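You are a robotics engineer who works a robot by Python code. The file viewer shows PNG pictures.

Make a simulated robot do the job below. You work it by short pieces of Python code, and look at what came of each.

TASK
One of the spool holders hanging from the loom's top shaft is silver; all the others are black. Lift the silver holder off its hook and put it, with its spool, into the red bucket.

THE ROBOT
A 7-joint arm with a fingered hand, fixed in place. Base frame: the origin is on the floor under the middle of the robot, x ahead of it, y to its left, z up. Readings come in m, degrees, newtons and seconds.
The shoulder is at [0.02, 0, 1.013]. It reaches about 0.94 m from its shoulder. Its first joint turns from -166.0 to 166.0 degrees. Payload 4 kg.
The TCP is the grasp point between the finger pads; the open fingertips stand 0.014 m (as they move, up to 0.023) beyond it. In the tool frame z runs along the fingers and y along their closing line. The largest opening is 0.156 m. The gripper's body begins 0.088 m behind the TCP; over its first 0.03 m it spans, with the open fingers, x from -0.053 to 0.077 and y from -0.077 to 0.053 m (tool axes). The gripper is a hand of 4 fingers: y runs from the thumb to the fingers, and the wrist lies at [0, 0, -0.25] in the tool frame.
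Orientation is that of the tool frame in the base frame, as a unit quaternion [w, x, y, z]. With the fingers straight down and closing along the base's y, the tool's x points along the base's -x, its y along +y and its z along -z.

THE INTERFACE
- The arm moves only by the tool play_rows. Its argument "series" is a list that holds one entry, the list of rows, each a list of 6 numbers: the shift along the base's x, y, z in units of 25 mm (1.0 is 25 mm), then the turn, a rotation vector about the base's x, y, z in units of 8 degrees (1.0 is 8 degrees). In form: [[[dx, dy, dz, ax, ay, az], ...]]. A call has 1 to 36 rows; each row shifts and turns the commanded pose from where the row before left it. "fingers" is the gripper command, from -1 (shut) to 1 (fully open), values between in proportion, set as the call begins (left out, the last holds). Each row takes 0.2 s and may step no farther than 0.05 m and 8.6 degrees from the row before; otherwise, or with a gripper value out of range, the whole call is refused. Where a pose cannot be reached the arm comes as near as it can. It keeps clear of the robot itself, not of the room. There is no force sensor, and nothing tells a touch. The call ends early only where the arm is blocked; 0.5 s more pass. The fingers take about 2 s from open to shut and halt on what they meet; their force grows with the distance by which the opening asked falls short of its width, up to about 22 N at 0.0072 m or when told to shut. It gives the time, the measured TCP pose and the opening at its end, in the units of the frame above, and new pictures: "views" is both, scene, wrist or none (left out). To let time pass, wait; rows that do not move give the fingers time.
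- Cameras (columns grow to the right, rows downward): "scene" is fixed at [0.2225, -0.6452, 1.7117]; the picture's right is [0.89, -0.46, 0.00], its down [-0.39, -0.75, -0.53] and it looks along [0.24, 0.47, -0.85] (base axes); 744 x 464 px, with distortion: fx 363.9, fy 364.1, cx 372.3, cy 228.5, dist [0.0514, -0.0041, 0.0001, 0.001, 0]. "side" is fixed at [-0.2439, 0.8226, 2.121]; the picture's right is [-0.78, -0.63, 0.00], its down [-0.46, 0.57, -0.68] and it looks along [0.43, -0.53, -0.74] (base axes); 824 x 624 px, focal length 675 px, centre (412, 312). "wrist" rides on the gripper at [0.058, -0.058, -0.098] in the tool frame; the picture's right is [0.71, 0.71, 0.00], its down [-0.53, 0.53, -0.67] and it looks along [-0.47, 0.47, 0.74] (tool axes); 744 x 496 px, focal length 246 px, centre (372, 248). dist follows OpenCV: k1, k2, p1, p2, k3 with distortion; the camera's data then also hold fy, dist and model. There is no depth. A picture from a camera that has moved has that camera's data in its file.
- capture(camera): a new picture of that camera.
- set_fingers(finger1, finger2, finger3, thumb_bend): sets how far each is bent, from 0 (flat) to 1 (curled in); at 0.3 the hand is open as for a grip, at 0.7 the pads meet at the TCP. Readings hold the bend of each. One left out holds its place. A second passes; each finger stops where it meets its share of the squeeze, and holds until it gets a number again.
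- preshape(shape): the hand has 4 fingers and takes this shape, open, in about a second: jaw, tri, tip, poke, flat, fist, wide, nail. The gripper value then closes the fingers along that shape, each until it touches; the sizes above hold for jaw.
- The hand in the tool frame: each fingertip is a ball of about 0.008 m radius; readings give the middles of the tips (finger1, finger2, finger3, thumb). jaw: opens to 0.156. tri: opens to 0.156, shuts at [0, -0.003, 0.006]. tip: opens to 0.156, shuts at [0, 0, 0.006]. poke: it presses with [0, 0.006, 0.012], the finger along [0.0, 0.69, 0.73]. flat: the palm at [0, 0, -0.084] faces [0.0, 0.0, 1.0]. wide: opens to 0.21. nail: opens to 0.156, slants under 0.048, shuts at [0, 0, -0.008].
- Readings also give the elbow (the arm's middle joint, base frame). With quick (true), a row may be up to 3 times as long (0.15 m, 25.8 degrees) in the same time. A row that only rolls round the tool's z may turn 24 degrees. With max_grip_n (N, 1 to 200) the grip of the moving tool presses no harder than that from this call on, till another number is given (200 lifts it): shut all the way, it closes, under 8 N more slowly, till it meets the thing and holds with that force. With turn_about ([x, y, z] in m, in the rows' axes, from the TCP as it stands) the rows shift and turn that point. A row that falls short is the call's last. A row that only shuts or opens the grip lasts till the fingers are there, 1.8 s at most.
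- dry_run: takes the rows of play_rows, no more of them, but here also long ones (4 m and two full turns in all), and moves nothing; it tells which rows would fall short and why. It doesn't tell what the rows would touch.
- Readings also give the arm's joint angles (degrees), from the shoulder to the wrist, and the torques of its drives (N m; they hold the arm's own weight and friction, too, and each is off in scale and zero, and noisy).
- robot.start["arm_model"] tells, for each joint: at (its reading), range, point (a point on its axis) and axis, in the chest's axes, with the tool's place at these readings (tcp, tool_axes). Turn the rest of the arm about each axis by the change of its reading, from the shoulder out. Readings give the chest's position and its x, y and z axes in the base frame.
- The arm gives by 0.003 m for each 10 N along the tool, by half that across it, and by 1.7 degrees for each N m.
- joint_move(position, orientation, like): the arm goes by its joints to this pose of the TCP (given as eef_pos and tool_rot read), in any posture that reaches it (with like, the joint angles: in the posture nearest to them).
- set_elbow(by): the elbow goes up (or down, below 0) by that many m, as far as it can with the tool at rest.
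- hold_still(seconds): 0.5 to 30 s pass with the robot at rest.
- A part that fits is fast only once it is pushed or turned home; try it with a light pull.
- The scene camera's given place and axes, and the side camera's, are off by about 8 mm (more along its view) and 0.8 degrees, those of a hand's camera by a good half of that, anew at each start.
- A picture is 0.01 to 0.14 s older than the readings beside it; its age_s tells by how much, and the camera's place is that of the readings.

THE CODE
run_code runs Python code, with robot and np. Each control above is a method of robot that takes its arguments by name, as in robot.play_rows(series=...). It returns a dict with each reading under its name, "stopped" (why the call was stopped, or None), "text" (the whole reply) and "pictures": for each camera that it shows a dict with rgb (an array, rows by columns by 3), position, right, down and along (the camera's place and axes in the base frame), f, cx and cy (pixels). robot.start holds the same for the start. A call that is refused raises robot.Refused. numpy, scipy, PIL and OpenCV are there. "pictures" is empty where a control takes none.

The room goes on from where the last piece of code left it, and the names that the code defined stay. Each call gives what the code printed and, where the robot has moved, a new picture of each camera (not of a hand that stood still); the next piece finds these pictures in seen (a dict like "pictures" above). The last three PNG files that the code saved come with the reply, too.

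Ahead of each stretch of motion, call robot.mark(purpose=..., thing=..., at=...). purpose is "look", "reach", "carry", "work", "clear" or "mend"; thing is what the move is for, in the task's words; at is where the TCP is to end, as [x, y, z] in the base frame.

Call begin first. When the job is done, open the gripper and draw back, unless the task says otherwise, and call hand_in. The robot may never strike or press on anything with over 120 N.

Request:
begin()

```text
The code runs in /workdir/runs/start0.
time: 0.0
eef_pos: [0.5244, 0.0844, 1.095]
tool_rot: [0.0, 0.0, 1.0, 0.0]
grip_width: 0.1559
shape: jaw
bend: [0.3, 0.3, 0.3, 0.3]
fingertips: [[0.0867, 0.0001, 0.0062], [-0.0003, 0.086, 0.0054], [-0.0859, -0.0003, 0.0057], [0.0002, -0.0858, 0.0065]]
joint angles: [124.9, -47.9, 89.0, 69.6, -130.1, -104.2, 69.9]
joint torques: [-0.41, 15.4, -5.08, -5.08, 0.03, 0.11, -0.07]
elbow: [0.189, 0.1776, 1.2345]
chest position: [-0.0003, 0.0005, 1.0137]
chest axes: [[1.0, 0.0, 0.0], [0.0, 1.0, 0.0], [0.0, 0.0, 1.0]]
at 0 s; pictures: scene, wrist, side
```

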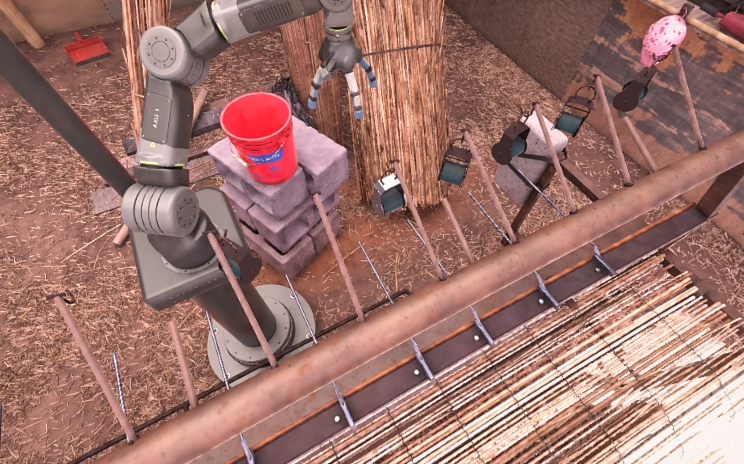

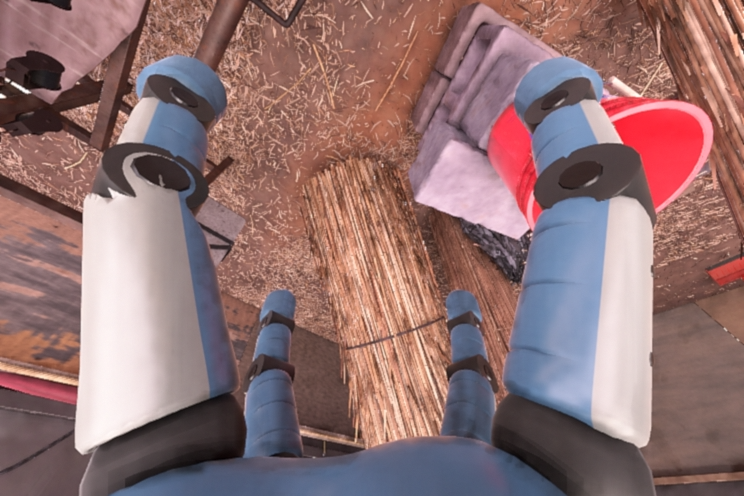

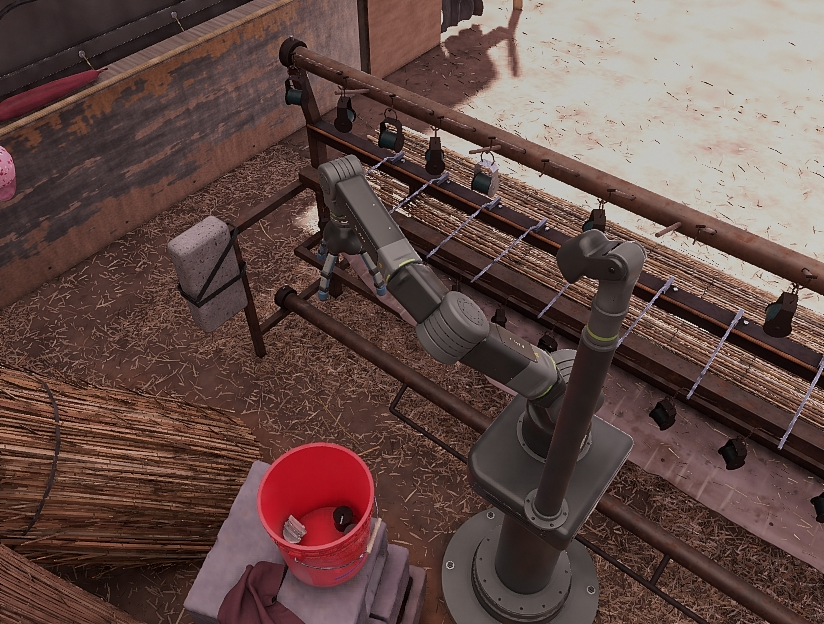

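```python
from PIL import Image
import cv2, json
S=robot.start
print(S.keys())
print(S['arm_model'])
for k,p in S['pictures'].items():
    print(k,{a:(b if a!='rgb' else b.shape) for a,b in p.items()})
def crop(p,box,s,name):
    im=Image.fromarray(p['rgb']).crop(box)
    im=im.resize((int(im.width*s),int(im.height*s)),Image.BICUBIC); im.save(name)
P=S['pictures']
crop(P['scene'],(340,130,480,290),6,'a.png')
crop(P['side'],(440,110,560,230),8,'b.png')
crop(P['side'],(230,420,410,600),5,'c.png')
```

```text
dict_keys(['stopped', 'text', 'time', 'eef_pos', 'tool_rot', 'grip_width', 'shape', 'bend', 'fingertips', 'joint angles', 'joint torques', 'elbow', 'chest position', 'chest axes', 'pictures', 'arm_model'])
{'at': [124.89, -47.86, 89.04, 69.6, -130.11, -104.17, 69.89], 'range': [[-164.0, 164.0], [-84.0, 118.0], [-147.0, 147.0], [2.0, 147.0], [-164.0, 164.0], [-115.0, 55.0], [-172.0, 172.0]], 'point': [[0.02, 0.0, -0.1647], [0.02, 0.0, 0.0], [0.0614, 0.0594, 0.0656], [0.1884, 0.1764, 0.219], [0.2988, 0.1665, 0.2709], [0.5244, 0.0841, 0.3317], [0.5245, 0.084, 0.2617]], 'axis': [[0.0, 0.0, -1.0], [0.8203, -0.5719, 0.0], [0.4241, 0.6082, 0.671], [0.3975, 0.5407, -0.7414], [0.9105, -0.3326, 0.2456], [-0.3431, -0.9393, 0.0], [0.0008, -0.0003, -1.0]], 'slides': [False, False, False, False, False, False, False], 'tcp': [0.5246, 0.084, 0.0814], 'tool_axes': [[-1.0, -0.0008, -0.0008], [-0.0008, 1.0, -0.0003], [0.0008, -0.0003, -1.0]]}
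scene {'position': array([ 0.2225, -0.6452,  1.7117]), 'right': array([ 0.8858, -0.4641,  0.    ]), 'down': array([-0.3945, -0.7531, -0.5265]), 'along': array([ 0.2443,  0.4663, -0.8502]), 'f': 363.9, 'cx': 372.3, 'cy': 228.5, 'fy': 364.1, 'dist': array([ 0.0514, -0.0041,  0.0001,  0.001 ,  0.    ]), 'model': 'radial', 'age_s': 0.089, 'rgb': (464, 744, 3)}
wrist {'position': array([0.4659, 0.0255, 1.1919]), 'right': array([-0.7074,  0.7068, -0.0028]), 'down': array([0.5256, 0.5285, 0.6666]), 'along': array([ 0.4727,  0.4701, -0.7454]), 'f': 245.5, 'cx': 372.0, 'cy': 248.0, 'age_s': 0.025, 'rgb': (496, 744, 3)}
side {'position': array([-0.2439,  0.8226,  2.121 ]), 'right': array([-0.7768, -0.6298,  0.    ]), 'down': array([-0.4631,  0.5713, -0.6776]), 'along': array([ 0.4267, -0.5264, -0.7354]), 'f': 675.3, 'cx': 412.0, 'cy': 312.0, 'age_s': 0.068, 'rgb': (624, 824, 3)}
at 0 s; pictures: a.png, b.png, c.png
```

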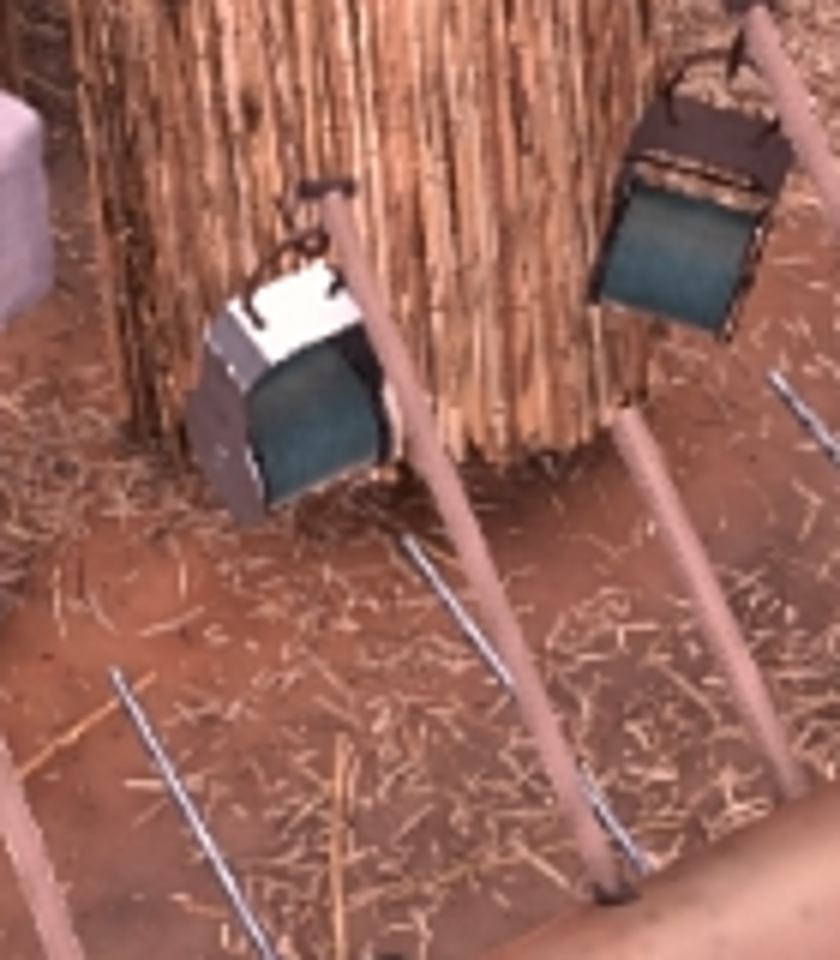

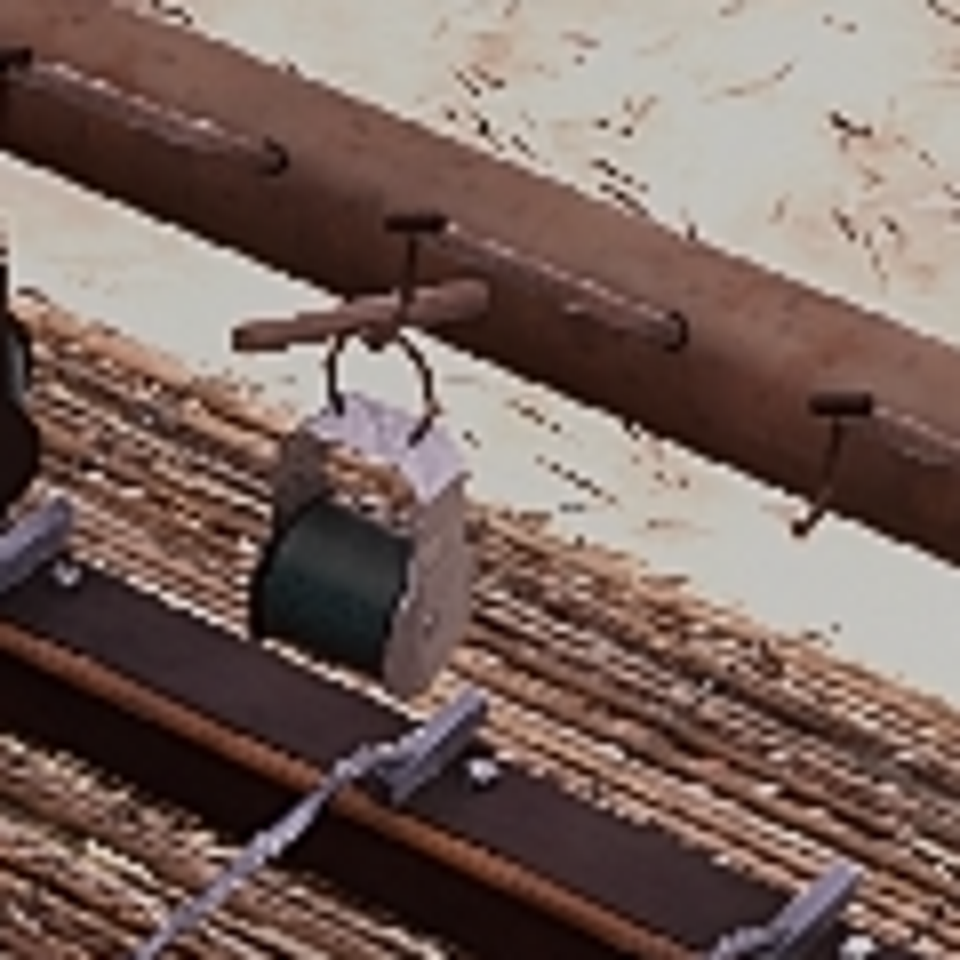

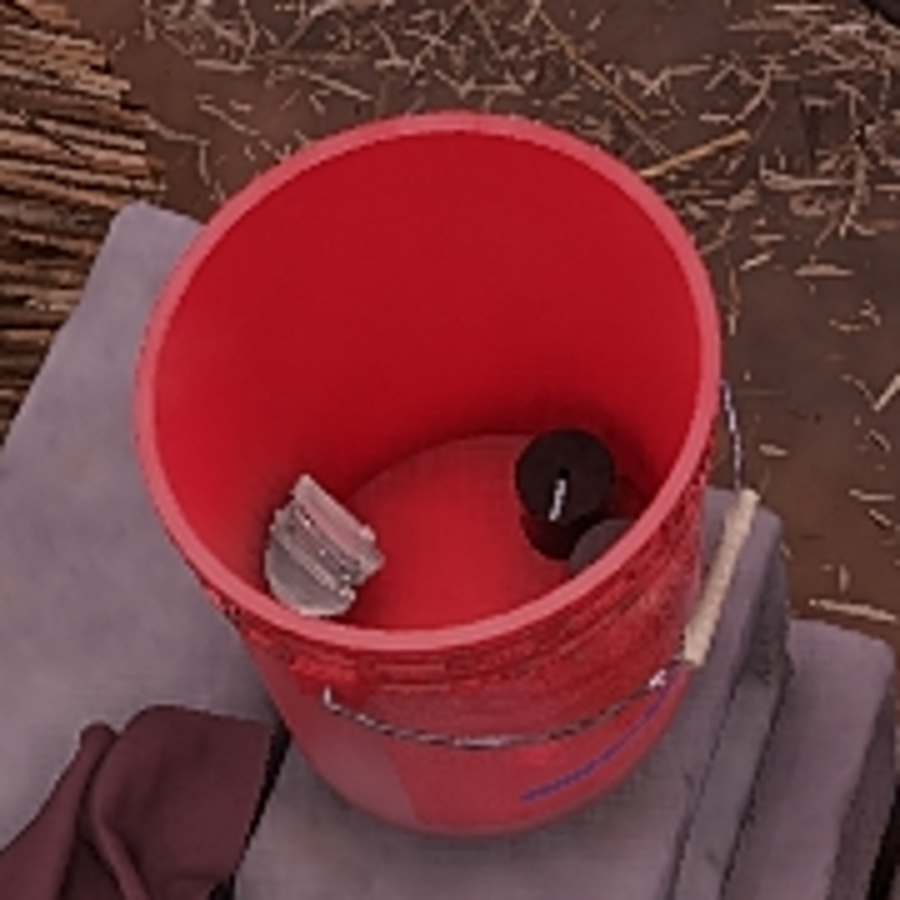

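```python
from scipy.spatial.transform import Rotation as R
def ray(p,uv):
    u,v=uv
    if 'dist' in p:
        K=np.array([[p['f'],0,p['cx']],[0,p['fy'],p['cy']],[0,0,1]])
        x,y=cv2.undistortPoints(np.array([[[u,v]]],float),K,np.array(p['dist'],float))[0,0]
    else:
        x=(u-p['cx'])/p['f'];y=(v-p['cy'])/p['f']
    d=p['along']+x*p['right']+y*p['down']
    return np.array(p['position']),d/np.linalg.norm(d)
def proj(p,X):
    d=np.array(X)-p['position']
    c=np.array([d@p['right'],d@p['down'],d@p['along']])
    if 'dist' in p:
        K=np.array([[p['f'],0,p['cx']],[0,p['fy'],p['cy']],[0,0,1]])
        return cv2.projectPoints(c[None],np.zeros(3),np.zeros(3),K,np.array(p['dist'],float))[0][0,0]
    return np.array([p['cx']+p['f']*c[0]/c[2],p['cy']+p['f']*c[1]/c[2]])
def tri(*obs):
    A=np.zeros((3,3));b=np.zeros(3);rs=[]
    for p,uv in obs:
        o,d=ray(p,uv);M=np.eye(3)-np.outer(d,d);A+=M;b+=M@o;rs.append((o,M))
    X=np.linalg.solve(A,b)
    return X.round(4),[round(float(np.linalg.norm(M@(X-o))),4) for o,M in rs]
sc=lambda x,y:(340+x/6-.5,130+y/6-.5)
sd=lambda x,y:(440+x/8-.5,110+y/8-.5)
for n,a,b in [('T',(326,187),(416,222)),('rodroot',(612,893),(675,330)),('hooktip',(290,208),(377,343)),('loopfootL',(258,324),(415,440)),('loopfootR',(333,289),(338,410)),('axle',(218,450),(428,625)),('topcorner',(272,364),(465,474)),('topcorner2',(227,304),(422,505))]:
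    print(n,tri((P['scene'],sc(*a)),(P['side'],sd(*b))))
def Rq(q): return R.from_quat([q[1],q[2],q[3],q[0]])
tips=[np.array(S['eef_pos'])+Rq(S['tool_rot']).apply(t) for t in S['fingertips']]
for t in tips: print(t,proj(P['scene'],t),proj(P['side'],t),proj(P['wrist'],t))
crop(P['scene'],(290,30,400,140),8,'a.png')
crop(P['side'],(300,210,410,320),8,'b.png')
crop(P['scene'],(200,70,360,230),6,'c.png')
```

```text
T (array([ 0.4406, -0.3072,  1.2744]), [0.0028, 0.0028])
rodroot (array([ 0.4446, -0.4761,  1.1491]), [0.0032, 0.0032])
hooktip (array([ 0.4397, -0.2886,  1.2462]), [0.001, 0.001])
loopfootL (array([ 0.4273, -0.297 ,  1.2132]), [0.0029, 0.0029])
loopfootR (array([ 0.4532, -0.2955,  1.2128]), [0.0028, 0.0028])
axle (array([ 0.4155, -0.2951,  1.1552]), [0.0026, 0.0026])
topcorner (array([ 0.4217, -0.3076,  1.2028]), [0.0031, 0.0031])
topcorner2 (array([ 0.42  , -0.2836,  1.2058]), [0.0026, 0.0026])
[0.4377 0.0845 1.0888] [313.56953824 106.74149268] [381.66734244 294.20420399] [538.62831119 107.12160734]
[0.5247 0.1704 1.0896] [330.97178407  76.81781941] [324.01137385 297.98935457] [459.13463599 304.0278283 ]
[0.6103 0.0841 1.0893] [374.27393797  85.96836375] [323.37027652 259.11516641] [285.87054893 302.82387193]
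[ 0.5242 -0.0014  1.0885] [359.57448149 116.88997681] [377.49577611 255.67936174] [211.96270661 107.88358631]
at 0 s; pictures: a.png, b.png, c.png
```

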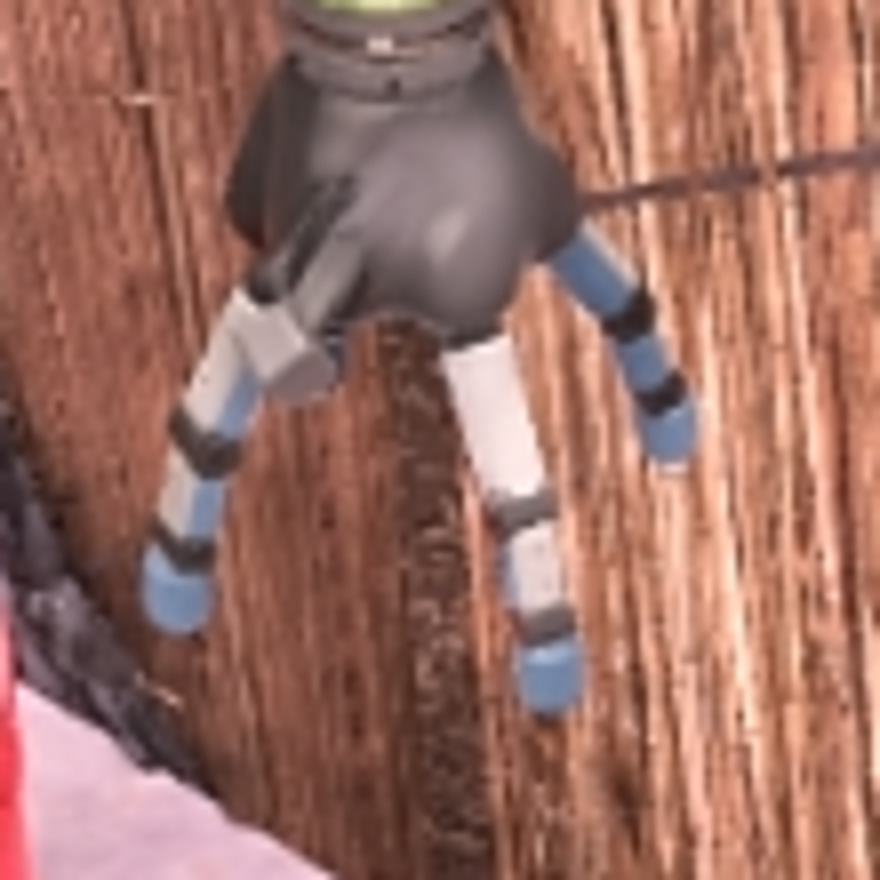

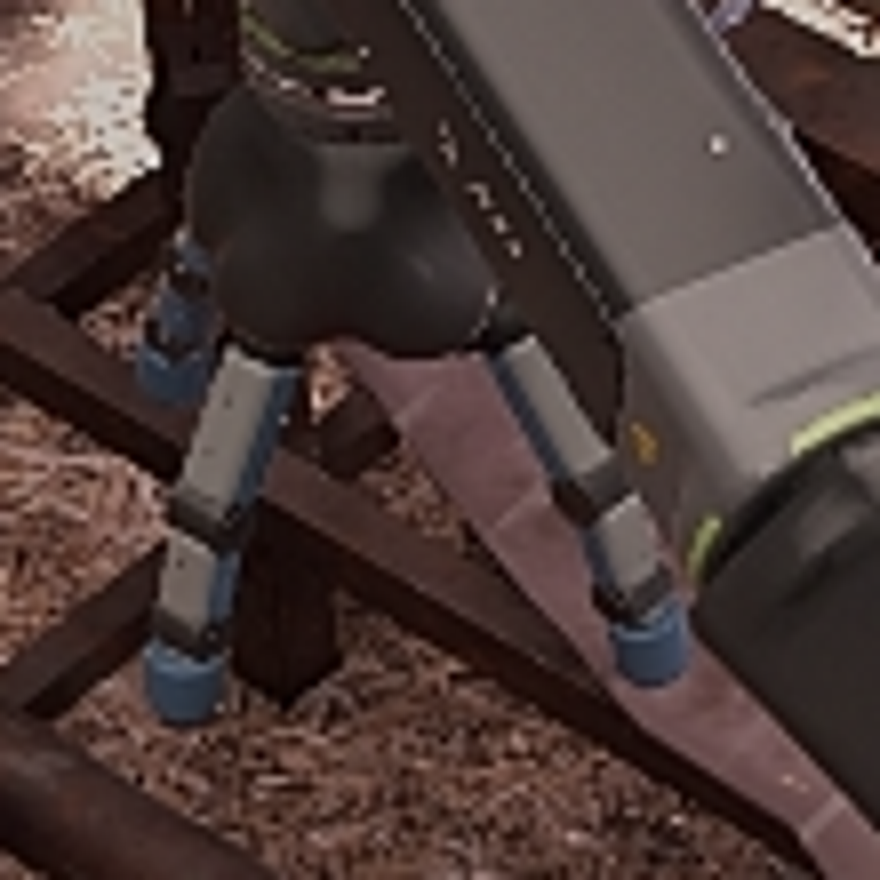

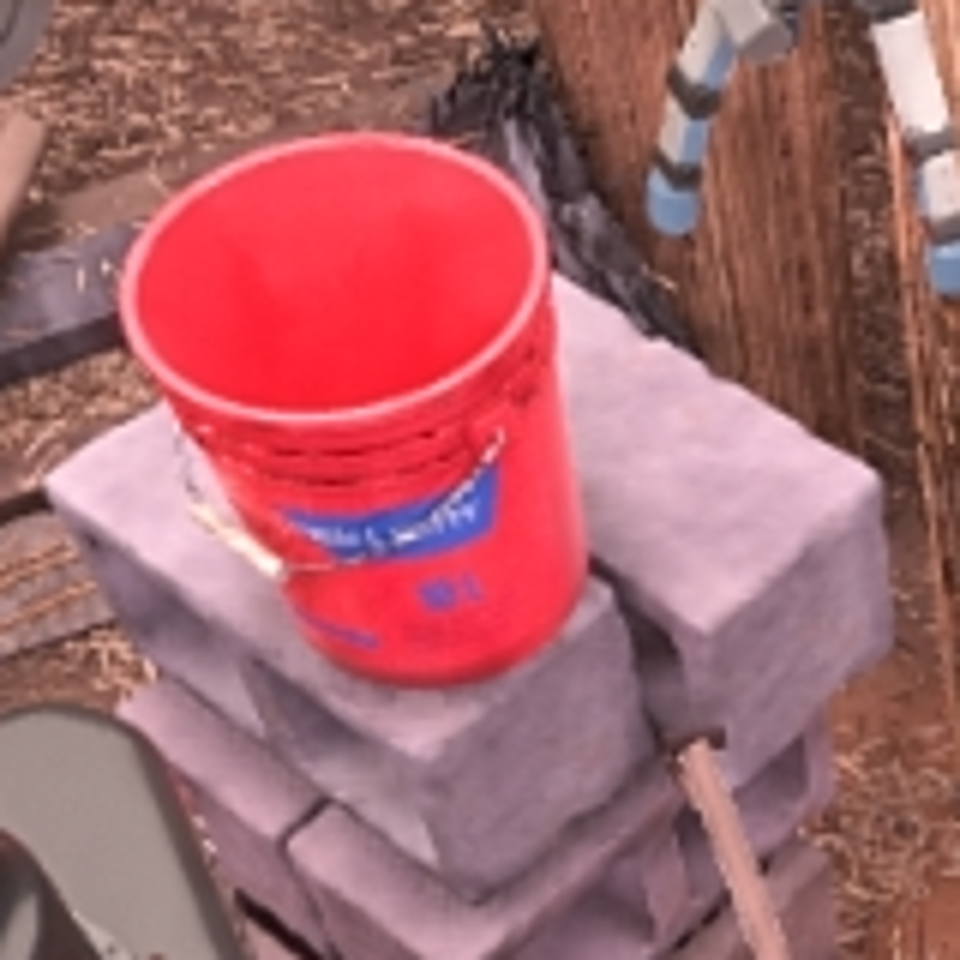

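```python
from scipy.optimize import least_squares
obs={'scene':[(tips[0],(311.75,104.25)),(tips[3],(358.25,114.5)),(tips[2],(373.0,83.5))],
     'side':[(tips[1],(322.75,295.5)),(tips[0],(380.75,290.75)),(tips[2],(321,256))]}
pairs=[((326,187),(416,222)),((612,893),(675,330)),((258,324),(415,440)),((333,289),(338,410)),((218,450),(428,625)),((272,364),(465,474)),((227,304),(422,505))]
def adj(p,x):
    q=dict(p);r=R.from_rotvec(x[3:6])
    q['position']=p['position']+x[:3]
    for k in('right','down','along'):q[k]=r.apply(p[k])
    return q
def tri_raw(*ob):
    A=np.zeros((3,3));b=np.zeros(3)
    for p,uv in ob:
        o,d=ray(p,uv);M=np.eye(3)-np.outer(d,d);A+=M;b+=M@o
    return np.linalg.solve(A,b)
def res(x):
    c={'scene':adj(P['scene'],x[:6]),'side':adj(P['side'],x[6:])}
    r=[]
    for k in obs:
        for X,uv in obs[k]: r+=list((proj(c[k],X)-uv)/0.5)
    for a,b in pairs:
        X=tri_raw((c['scene'],sc(*a)),(c['side'],sd(*b)))
        r+=list((proj(c['scene'],X)-sc(*a))/0.7)+list((proj(c['side'],X)-sd(*b))/0.7)
    r+=list(x[:3]/0.006)+list(x[3:6]/0.009)+list(x[6:9]/0.006)+list(x[9:]/0.009)
    return np.array(r)
sol=least_squares(res,np.zeros(12),x_scale=0.01,diff_step=None);XC=sol.x;print(XC.round(4),sol.cost)
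C={'scene':adj(P['scene'],XC[:6]),'side':adj(P['side'],XC[6:])}
for n,a,b in [('T',(326,187),(416,222)),('rodroot',(612,893),(675,330)),('hooktip',(290,208),(377,343)),('loopfootL',(258,324),(415,440)),('loopfootR',(333,289),(338,410)),('axle',(218,450),(428,625)),('topcorner',(272,364),(465,474)),('topcorner2',(227,304),(422,505))]:
    print(n,tri((C['scene'],sc(*a)),(C['side'],sd(*b))))
rs=[(200+x/6-.5,70+y/6-.5) for x,y in [(128,295),(165,215),(260,158),(370,138),(470,163),(538,240),(520,310),(440,385),(310,417),(200,400),(145,350)]]
rd=[(230+x/5-.5,420+y/5-.5) for x,y in [(145,400),(185,265),(290,165),(460,120),(600,160),(690,260),(712,370),(670,510),(560,605),(400,638),(260,605),(175,510)]]
def rr(x):
    r=[]
    for k,pts in(('scene',rs),('side',rd)):
        for uv in pts:
            o,d=ray(C[k],uv);X=o+d*(x[2]-o[2])/d[2];r.append(np.hypot(*(X[:2]-x[:2]))-x[3])
    return r
s=least_squares(rr,[0.3,0.3,0.8,0.12]);print(s.x,np.round(s.fun,4));BK=s.x
crop(P['scene'],(360,150,420,225),13,'a.png')
crop(P['side'],(460,128,520,203),13,'b.png')
crop(P['side'],(520,140,824,350),3.5,'c.png')
```

```text
[-0.0044 -0.003  -0.0027 -0.0032 -0.0042 -0.0035  0.0047 -0.0011 -0.0041
  0.0011  0.0052 -0.0018] 29.18828920931025
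T (array([ 0.4404, -0.3089,  1.266 ]), [0.0013, 0.0013])
rodroot (array([ 0.4447, -0.4797,  1.1387]), [0.0017, 0.0017])
hooktip (array([ 0.4395, -0.2904,  1.2378]), [0.0005, 0.0005])
loopfootL (array([ 0.4271, -0.299 ,  1.2044]), [0.0014, 0.0014])
loopfootR (array([ 0.4531, -0.2976,  1.2041]), [0.0012, 0.0012])
axle (array([ 0.4152, -0.2974,  1.1461]), [0.0011, 0.0011])
topcorner (array([ 0.4214, -0.3096,  1.194 ]), [0.0046, 0.0046])
topcorner2 (array([ 0.4197, -0.2855,  1.1972]), [0.004, 0.004])
[0.33172939 0.42547005 0.83222297 0.11632385] [-0.0017 -0.0012 -0.002   0.0008 -0.0003  0.001  -0.0025 -0.0012 -0.0015
  0.0009 -0.0021  0.0004  0.0014  0.0012  0.0008  0.0003 -0.0001  0.0004
  0.0037  0.0027 -0.0006  0.001  -0.0012]
at 0 s; pictures: a.png, b.png, c.png
```

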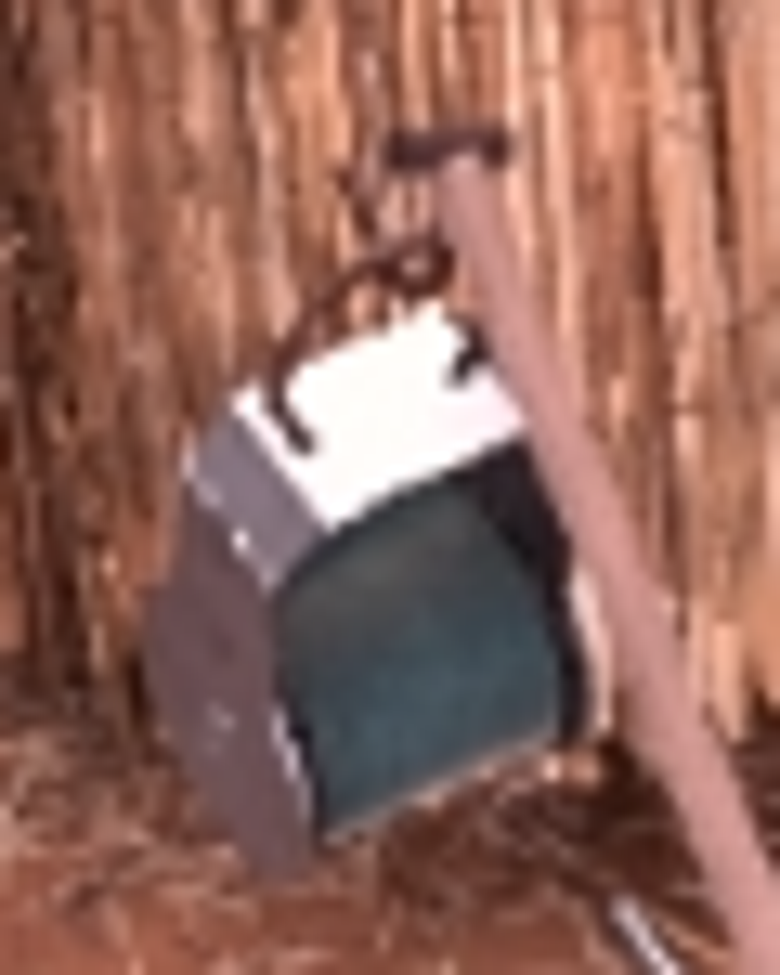

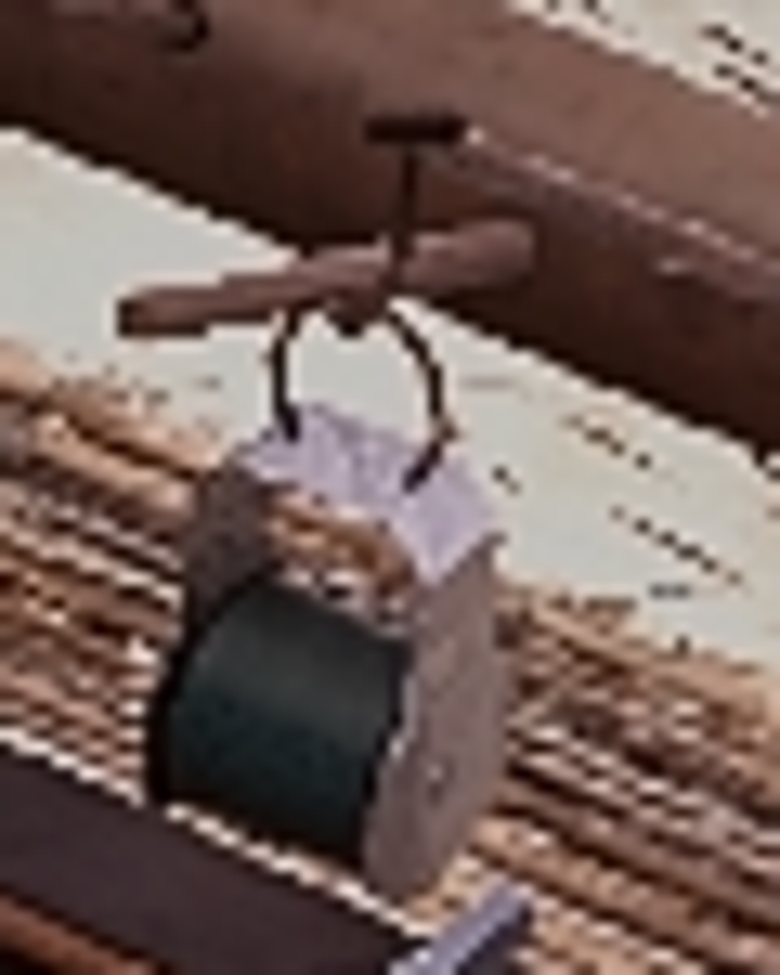

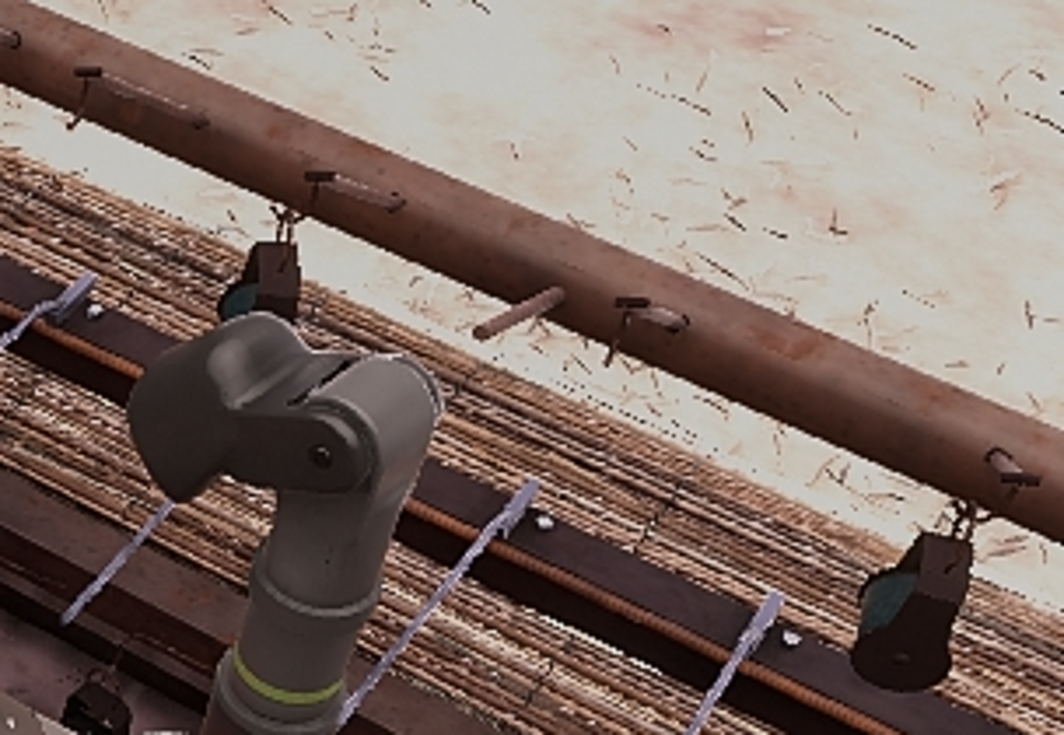

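```python
def multi(name,items,size=420):
    ims=[]
    for p,c,h in items:
        a=Image.fromarray(p['rgb']).crop((c[0]-h,c[1]-h,c[0]+h,c[1]+h)).resize((size,size),Image.LANCZOS)
        ims.append(np.array(a))
    n=3
    while len(ims)%n: ims.append(ims[0]*0)
    Image.fromarray(np.vstack([np.hstack(ims[i:i+n]) for i in range(0,len(ims),n)])).save(name)
multi('a.png',[(P['scene'],(62,302),20),(P['scene'],(317,203),20),(P['scene'],(220,242),20),(P['scene'],(392,170),20),(P['scene'],(462,142),20),(P['scene'],(530,112),20)])
multi('b.png',[(P['side'],(543,168),16),(P['side'],(606,198),16),(P['side'],(699,235),16),(P['side'],(489,148),16),(P['side'],(438,128),16),(P['side'],(393,105),16)])
crop(P['side'],(270,30,520,220),4.5,'c.png')
```

```text
at 0 s; pictures: a.png, b.png, c.png
```

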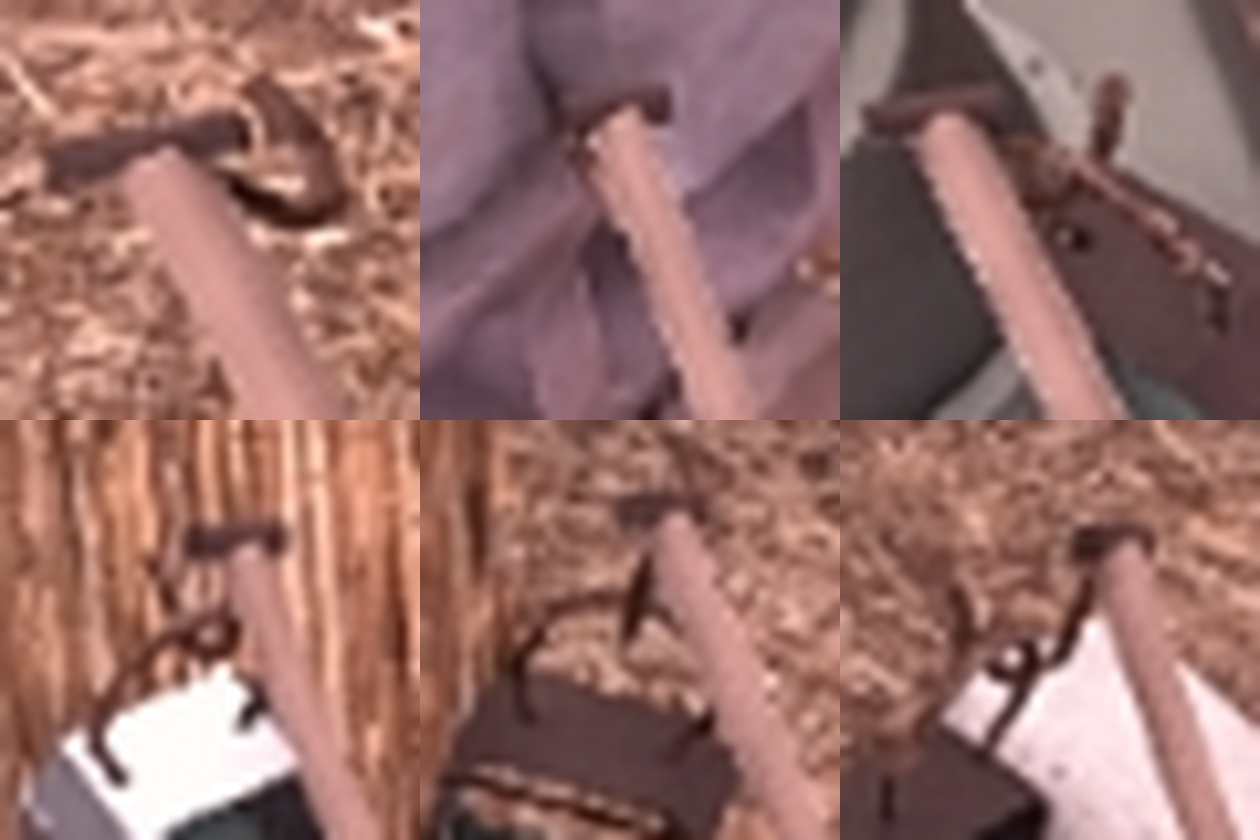

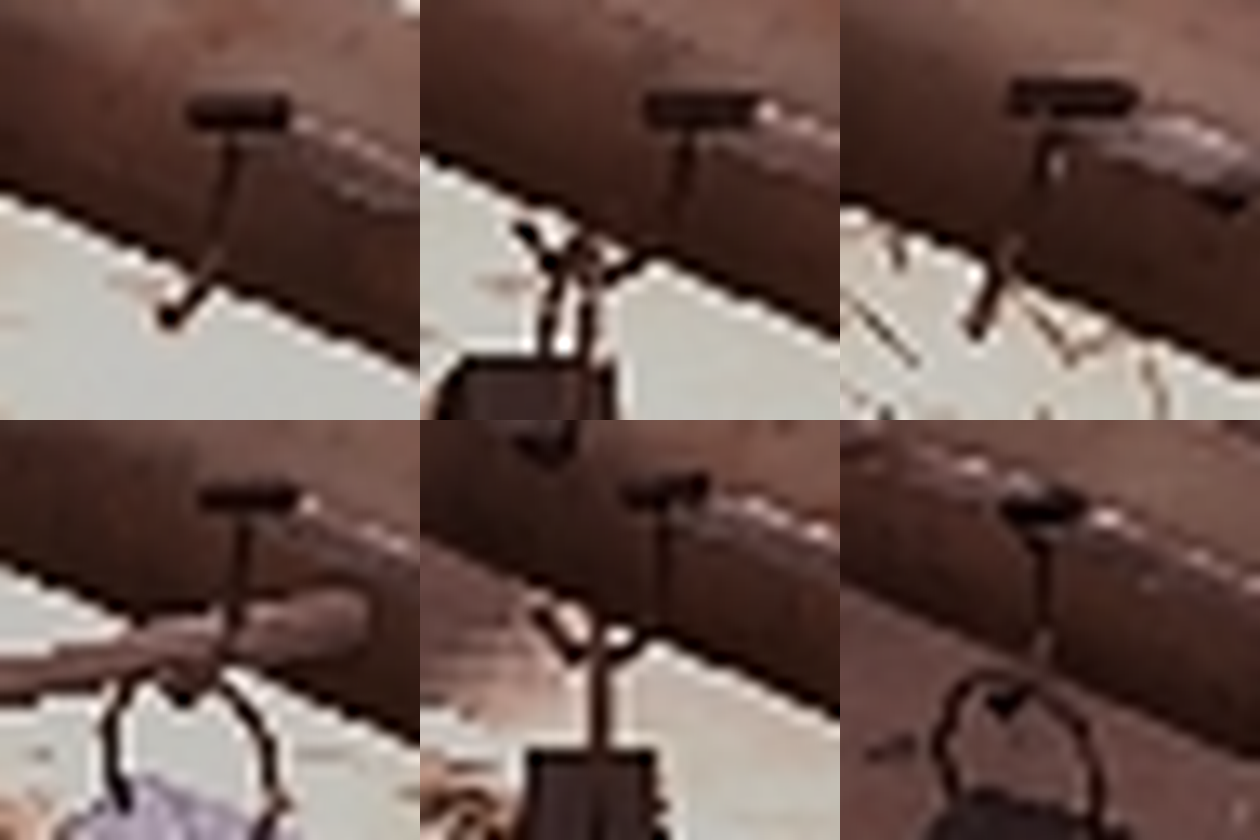

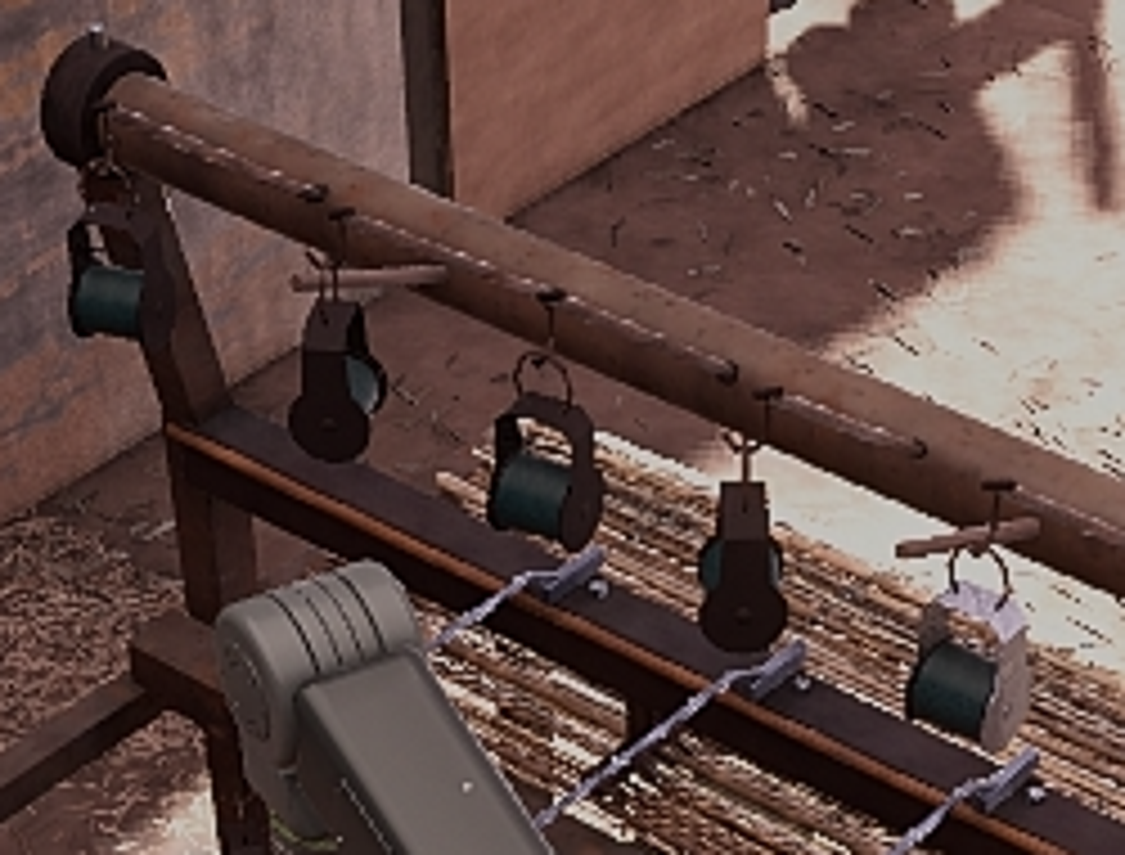

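```python
bs=[(200+x/6-.5,70+y/6-.5) for x,y in [(320,650),(370,678),(430,688),(490,676),(550,640),(582,595)]]
bd=[(230+x/5-.5,420+y/5-.5) for x,y in [(325,780),(390,823),(470,836),(550,822),(620,780),(675,715)]]
def rb(x):
    r=[]
    for k,pts in(('scene',bs),('side',bd)):
        for uv in pts:
            o,d=ray(C[k],uv);X=o+d*(x[2]-o[2])/d[2];r.append(np.hypot(*(X[:2]-x[:2]))-x[3])
    return r
s=least_squares(rb,[0.33,0.42,0.56,0.1]);print('bottom',s.x,np.round(s.fun,4))
s=least_squares(lambda x:rb([BK[0],BK[1],x[0],x[1]]),[0.56,0.1]);print('bottom',s.x,np.round(s.fun,4))
def onz(p,uv,z):
    o,d=ray(p,uv);return (o+d*(z-o[2])/d[2]).round(4)
def ony(p,uv,y):
    o,d=ray(p,uv);return (o+d*(y-o[1])/d[1]).round(4)
def onx(p,uv,x):
    o,d=ray(p,uv);return (o+d*(x-o[0])/d[0]).round(4)
sb=lambda x,y:(230+x/5-.5,420+y/5-.5)
for z in (0.56,0.58,0.6):
    print(z,[ (np.hypot(*(onz(C['side'],sb(*q),z)[:2]-BK[:2]))).round(3) for q in [(350,490),(420,447),(500,433)]])
for n,q,z in [('rag',(320,550),0.6),('black top',(565,475),0.63),('black bottom',(565,520),0.58),('grey',(610,555),0.6)]: print(n,onz(C['side'],sb(*q),z))
print('short rod tip',tri((C['scene'],sc(625,412)),(C['side'],sd(240,340))))
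print('left T',tri((C['scene'],(316.5,192.5)),(C['side'],(544.7,160))))
print('right T',tri((C['scene'],(464.5,130)),(C['side'],(440,117))))
s13=lambda x,y:(360+x/13-.5,150+y/13-.5)
d13=lambda x,y:(460+x/13-.5,128+y/13-.5)
for n,q in [('tip',(345,180)),('hookmid',(375,230)),('hookbot',(420,285)),('stem',(445,260))]: print(n,onx(C['scene'],s13(*q),0.44))
for n,q in [('ringtop',(400,255)),('ringL',(280,385))]: print(n,ony(C['scene'],s13(*q),-0.298))
for n,q in [('ringR',(280,370)),('ringL',(437,410)),('ringL2',(395,315))]: print(n,ony(C['side'],d13(*q),-0.298))
for n,q in [('discbot',(390,900)),('discfront',(362,850)),('discback',(505,720)),('neckfront',(415,650)),('shoulderF',(430,585)),('shoulderB',(497,535))]: print(n,onx(C['side'],d13(*q),0.415))
for n,q in [('discbot',(285,885)),('discfront',(148,620)),('discback',(318,830)),('shoulderF',(187,475)),('shoulderB',(270,590))]: print(n,onx(C['scene'],s13(*q),0.415))
```

```text
bottom [0.33364314 0.42493381 0.57728554 0.09986987] [-0.0024 -0.0022  0.0005  0.0006  0.0003  0.     -0.0006 -0.0001 -0.0003
  0.0008  0.0011  0.0023]
bottom [0.5744871  0.09790709] [-0.0029 -0.003  -0.0001  0.0007  0.0016  0.0027  0.0005 -0.0001 -0.0011
 -0.0003  0.0002  0.0019]
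0.56 [np.float64(0.106), np.float64(0.107), np.float64(0.105)]
0.58 [np.float64(0.097), np.float64(0.096), np.float64(0.095)]
0.6 [np.float64(0.088), np.float64(0.086), np.float64(0.085)]
rag [0.409 0.454 0.6  ]
black top [0.3336 0.3633 0.63  ]
black bottom [0.3372 0.3647 0.58  ]
grey [0.3015 0.37   0.6   ]
short rod tip (array([ 0.5261, -0.3553,  1.1659]), [0.0011, 0.0011])
left T (array([ 0.3036, -0.3104,  1.2656]), [0.0006, 0.0006])
right T (array([ 0.5819, -0.304 ,  1.2646]), [0.0009, 0.0009])
tip [ 0.44   -0.2841  1.2338]
hookmid [ 0.44   -0.2924  1.2324]
hookbot [ 0.44   -0.3043  1.2337]
stem [ 0.44   -0.3098  1.2442]
ringtop [ 0.4406 -0.298   1.2328]
ringL [ 0.4232 -0.298   1.2161]
ringR [ 0.4576 -0.298   1.2158]
ringL [ 0.4248 -0.298   1.2219]
ringL2 [ 0.4353 -0.298   1.2368]
discbot [ 0.415  -0.2837  1.1286]
discfront [ 0.415  -0.2721  1.1468]
discback [ 0.415  -0.3172  1.1491]
neckfront [ 0.415  -0.2829  1.1841]
shoulderF [ 0.415  -0.2855  1.1965]
shoulderB [ 0.415  -0.3066  1.1953]
discbot [ 0.415  -0.3192  1.1292]
discfront [ 0.415  -0.2759  1.1425]
discback [ 0.415  -0.3276  1.1545]
shoulderF [ 0.415  -0.2874  1.1898]
shoulderB [ 0.415  -0.3115  1.1917]
at 0 s; pictures: none, as the robot has not moved
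```

```python
AM=S['arm_model'];q0=np.array(AM['at']);CH=np.array([0,0,1.0135])
pts=np.array(AM['point'])+CH;axs=np.array(AM['axis']);RG=np.array(AM['range'])
def fk(q):
    Rm=np.eye(3);t=np.zeros(3);J=[]
    for i in range(7):
        J.append((Rm@pts[i]+t,Rm@axs[i]))
        r=R.from_rotvec(axs[i]/np.linalg.norm(axs[i])*np.radians(q[i]-q0[i])).as_matrix()
        t=Rm@(pts[i]-r@pts[i])+t;Rm=Rm@r
    return Rm@(np.array(AM['tcp'])+CH)+t,R.from_matrix(Rm@np.array(AM['tool_axes']).T),J
def ik(q,p,r):
    q=np.array(q,float)
    for _ in range(30):
        pp,rr_,J=fk(q)
        e=np.r_[p-pp,(r*rr_.inv()).as_rotvec()]
        if np.linalg.norm(e)<1e-4:break
        Jm=np.array([np.r_[np.cross(a,pp-o),a] for o,a in J]).T
        q+=np.degrees(Jm.T@np.linalg.solve(Jm@Jm.T+1e-5*np.eye(6),e))
    return q
def frame(z,x):
    z=np.array(z,float);z/=np.linalg.norm(z);x=np.array(x,float);x-=z*(x@z);x/=np.linalg.norm(x)
    return R.from_matrix(np.array([x,np.cross(z,x),z]).T)
def mkrows(poses,p0,r0):
    rows=[]
    for p,r in poses:
        rows.append([float(v) for v in np.r_[(np.array(p)-p0)/0.025,np.degrees((r*r0.inv()).as_rotvec())/8]]);p0=np.array(p);r0=r
    return rows
def ease(n):
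    t=np.arange(1,n+1)/n
    v=np.minimum(1,np.minimum((np.arange(n)+.7)/2.5,(n-np.arange(n)-.3)/2.5));return np.cumsum(v)/v.sum()
def slerp(r0,r1,s): return R.from_rotvec((r1*r0.inv()).as_rotvec()*s)*r0
def bez(ps,s):
    ps=[np.array(p,float) for p in ps]
    while len(ps)>1: ps=[a*(1-s)+b*s for a,b in zip(ps,ps[1:])]
    return ps[0]
def sim(q,poses,show=3):
    for i,(p,r) in enumerate(poses):
        q=ik(q,np.array(p),r)
        if i%show==0 or i==len(poses)-1: print(i,np.round(p,3),q.round(0),'elbow',fk(q)[2][3][0].round(2),'LIM' if ((q<RG[:,0])|(q>RG[:,1])).any() else '')
    return q
p0=np.array(S['eef_pos']);r0=Rq(S['tool_rot'])
RA=frame([0,-1,0],[0,0,1]);RB=frame([0,-1,0],[0,0,-1])
for RR in (RA,RB):
    poses=[(bez([p0,[0.46,-0.06,1.13],[0.44,-0.2,1.16]],s),slerp(r0,RR,s)) for s in ease(18)]
    q=sim(q0,poses)
    print(robot.dry_run(series=[mkrows(poses,p0,r0)])['text'])
```

```text
0 [0.522 0.079 1.096] [ 126.  -48.   89.   68. -131. -105.   69.] elbow [0.19 0.17 1.23] 
3 [0.502 0.031 1.108] [ 131.  -51.   91.   61. -144. -113.   53.] elbow [0.22 0.17 1.22] 
6 [ 0.482 -0.023  1.121] [ 131.  -55.   90.   62. -160. -111.   33.] elbow [0.22 0.18 1.2 ] 
9 [ 0.466 -0.077  1.133] [ 125.  -58.   87.   72. -175.  -99.   16.] elbow [0.21 0.2  1.19] LIM
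12 [ 0.453 -0.13   1.145] [ 116.  -61.   85.   89. -188.  -80.    6.] elbow [0.18 0.24 1.18] LIM
15 [ 0.443 -0.183  1.156] [ 110.  -65.   82.  107. -201.  -56.    1.] elbow [0.15 0.26 1.16] LIM
17 [ 0.44 -0.2   1.16] [ 108.  -67.   80.  112. -205.  -48.    0.] elbow [0.15 0.27 1.15] LIM
would fall short: row 15, 16, 17 (row 15: joint 2, 5 at its end (1 is at the shoulder); short by 0.018 m and 8.0 degrees; another posture of the arm reaches the last pose)
fingertips at the last pose, as now bent (base frame): [[0.44, -0.207, 1.246], [0.354, -0.206, 1.16], [0.44, -0.206, 1.074], [0.526, -0.206, 1.16]]
0 [0.522 0.079 1.096] [ 123.  -48.   87.   71. -131. -103.   70.] elbow [0.18 0.18 1.23] 
3 [0.502 0.031 1.108] [ 109.  -52.   72.   87. -136.  -89.   75.] elbow [0.13 0.22 1.22] 
6 [ 0.482 -0.023  1.121] [ 102.  -63.   62.   99. -138.  -76.   81.] elbow [0.11 0.27 1.18] 
9 [ 0.466 -0.077  1.133] [ 103.  -76.   57.  109. -138.  -65.   91.] elbow [0.12 0.3  1.11] 
12 [ 0.453 -0.13   1.145] [ 109.  -90.   56.  114. -138.  -57.  104.] elbow [0.15 0.3  1.04] LIM
15 [ 0.443 -0.183  1.156] [ 120. -103.   56.  114. -138.  -53.  123.] elbow [0.21 0.26 0.96] LIM
17 [ 0.44 -0.2   1.16] [ 124. -107.   55.  112. -139.  -53.  130.] elbow [0.22 0.24 0.94] LIM
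would fall short: row 16, 17 (row 16: joint 2, 5 at its end (1 is at the shoulder); short by 0.008 m and 5.0 degrees; another posture of the arm reaches the last pose)
fingertips at the last pose, as now bent (base frame): [[0.44, -0.206, 1.074], [0.526, -0.206, 1.16], [0.44, -0.206, 1.246], [0.354, -0.206, 1.16]]
at 0 s; pictures: scene, wrist, side
```

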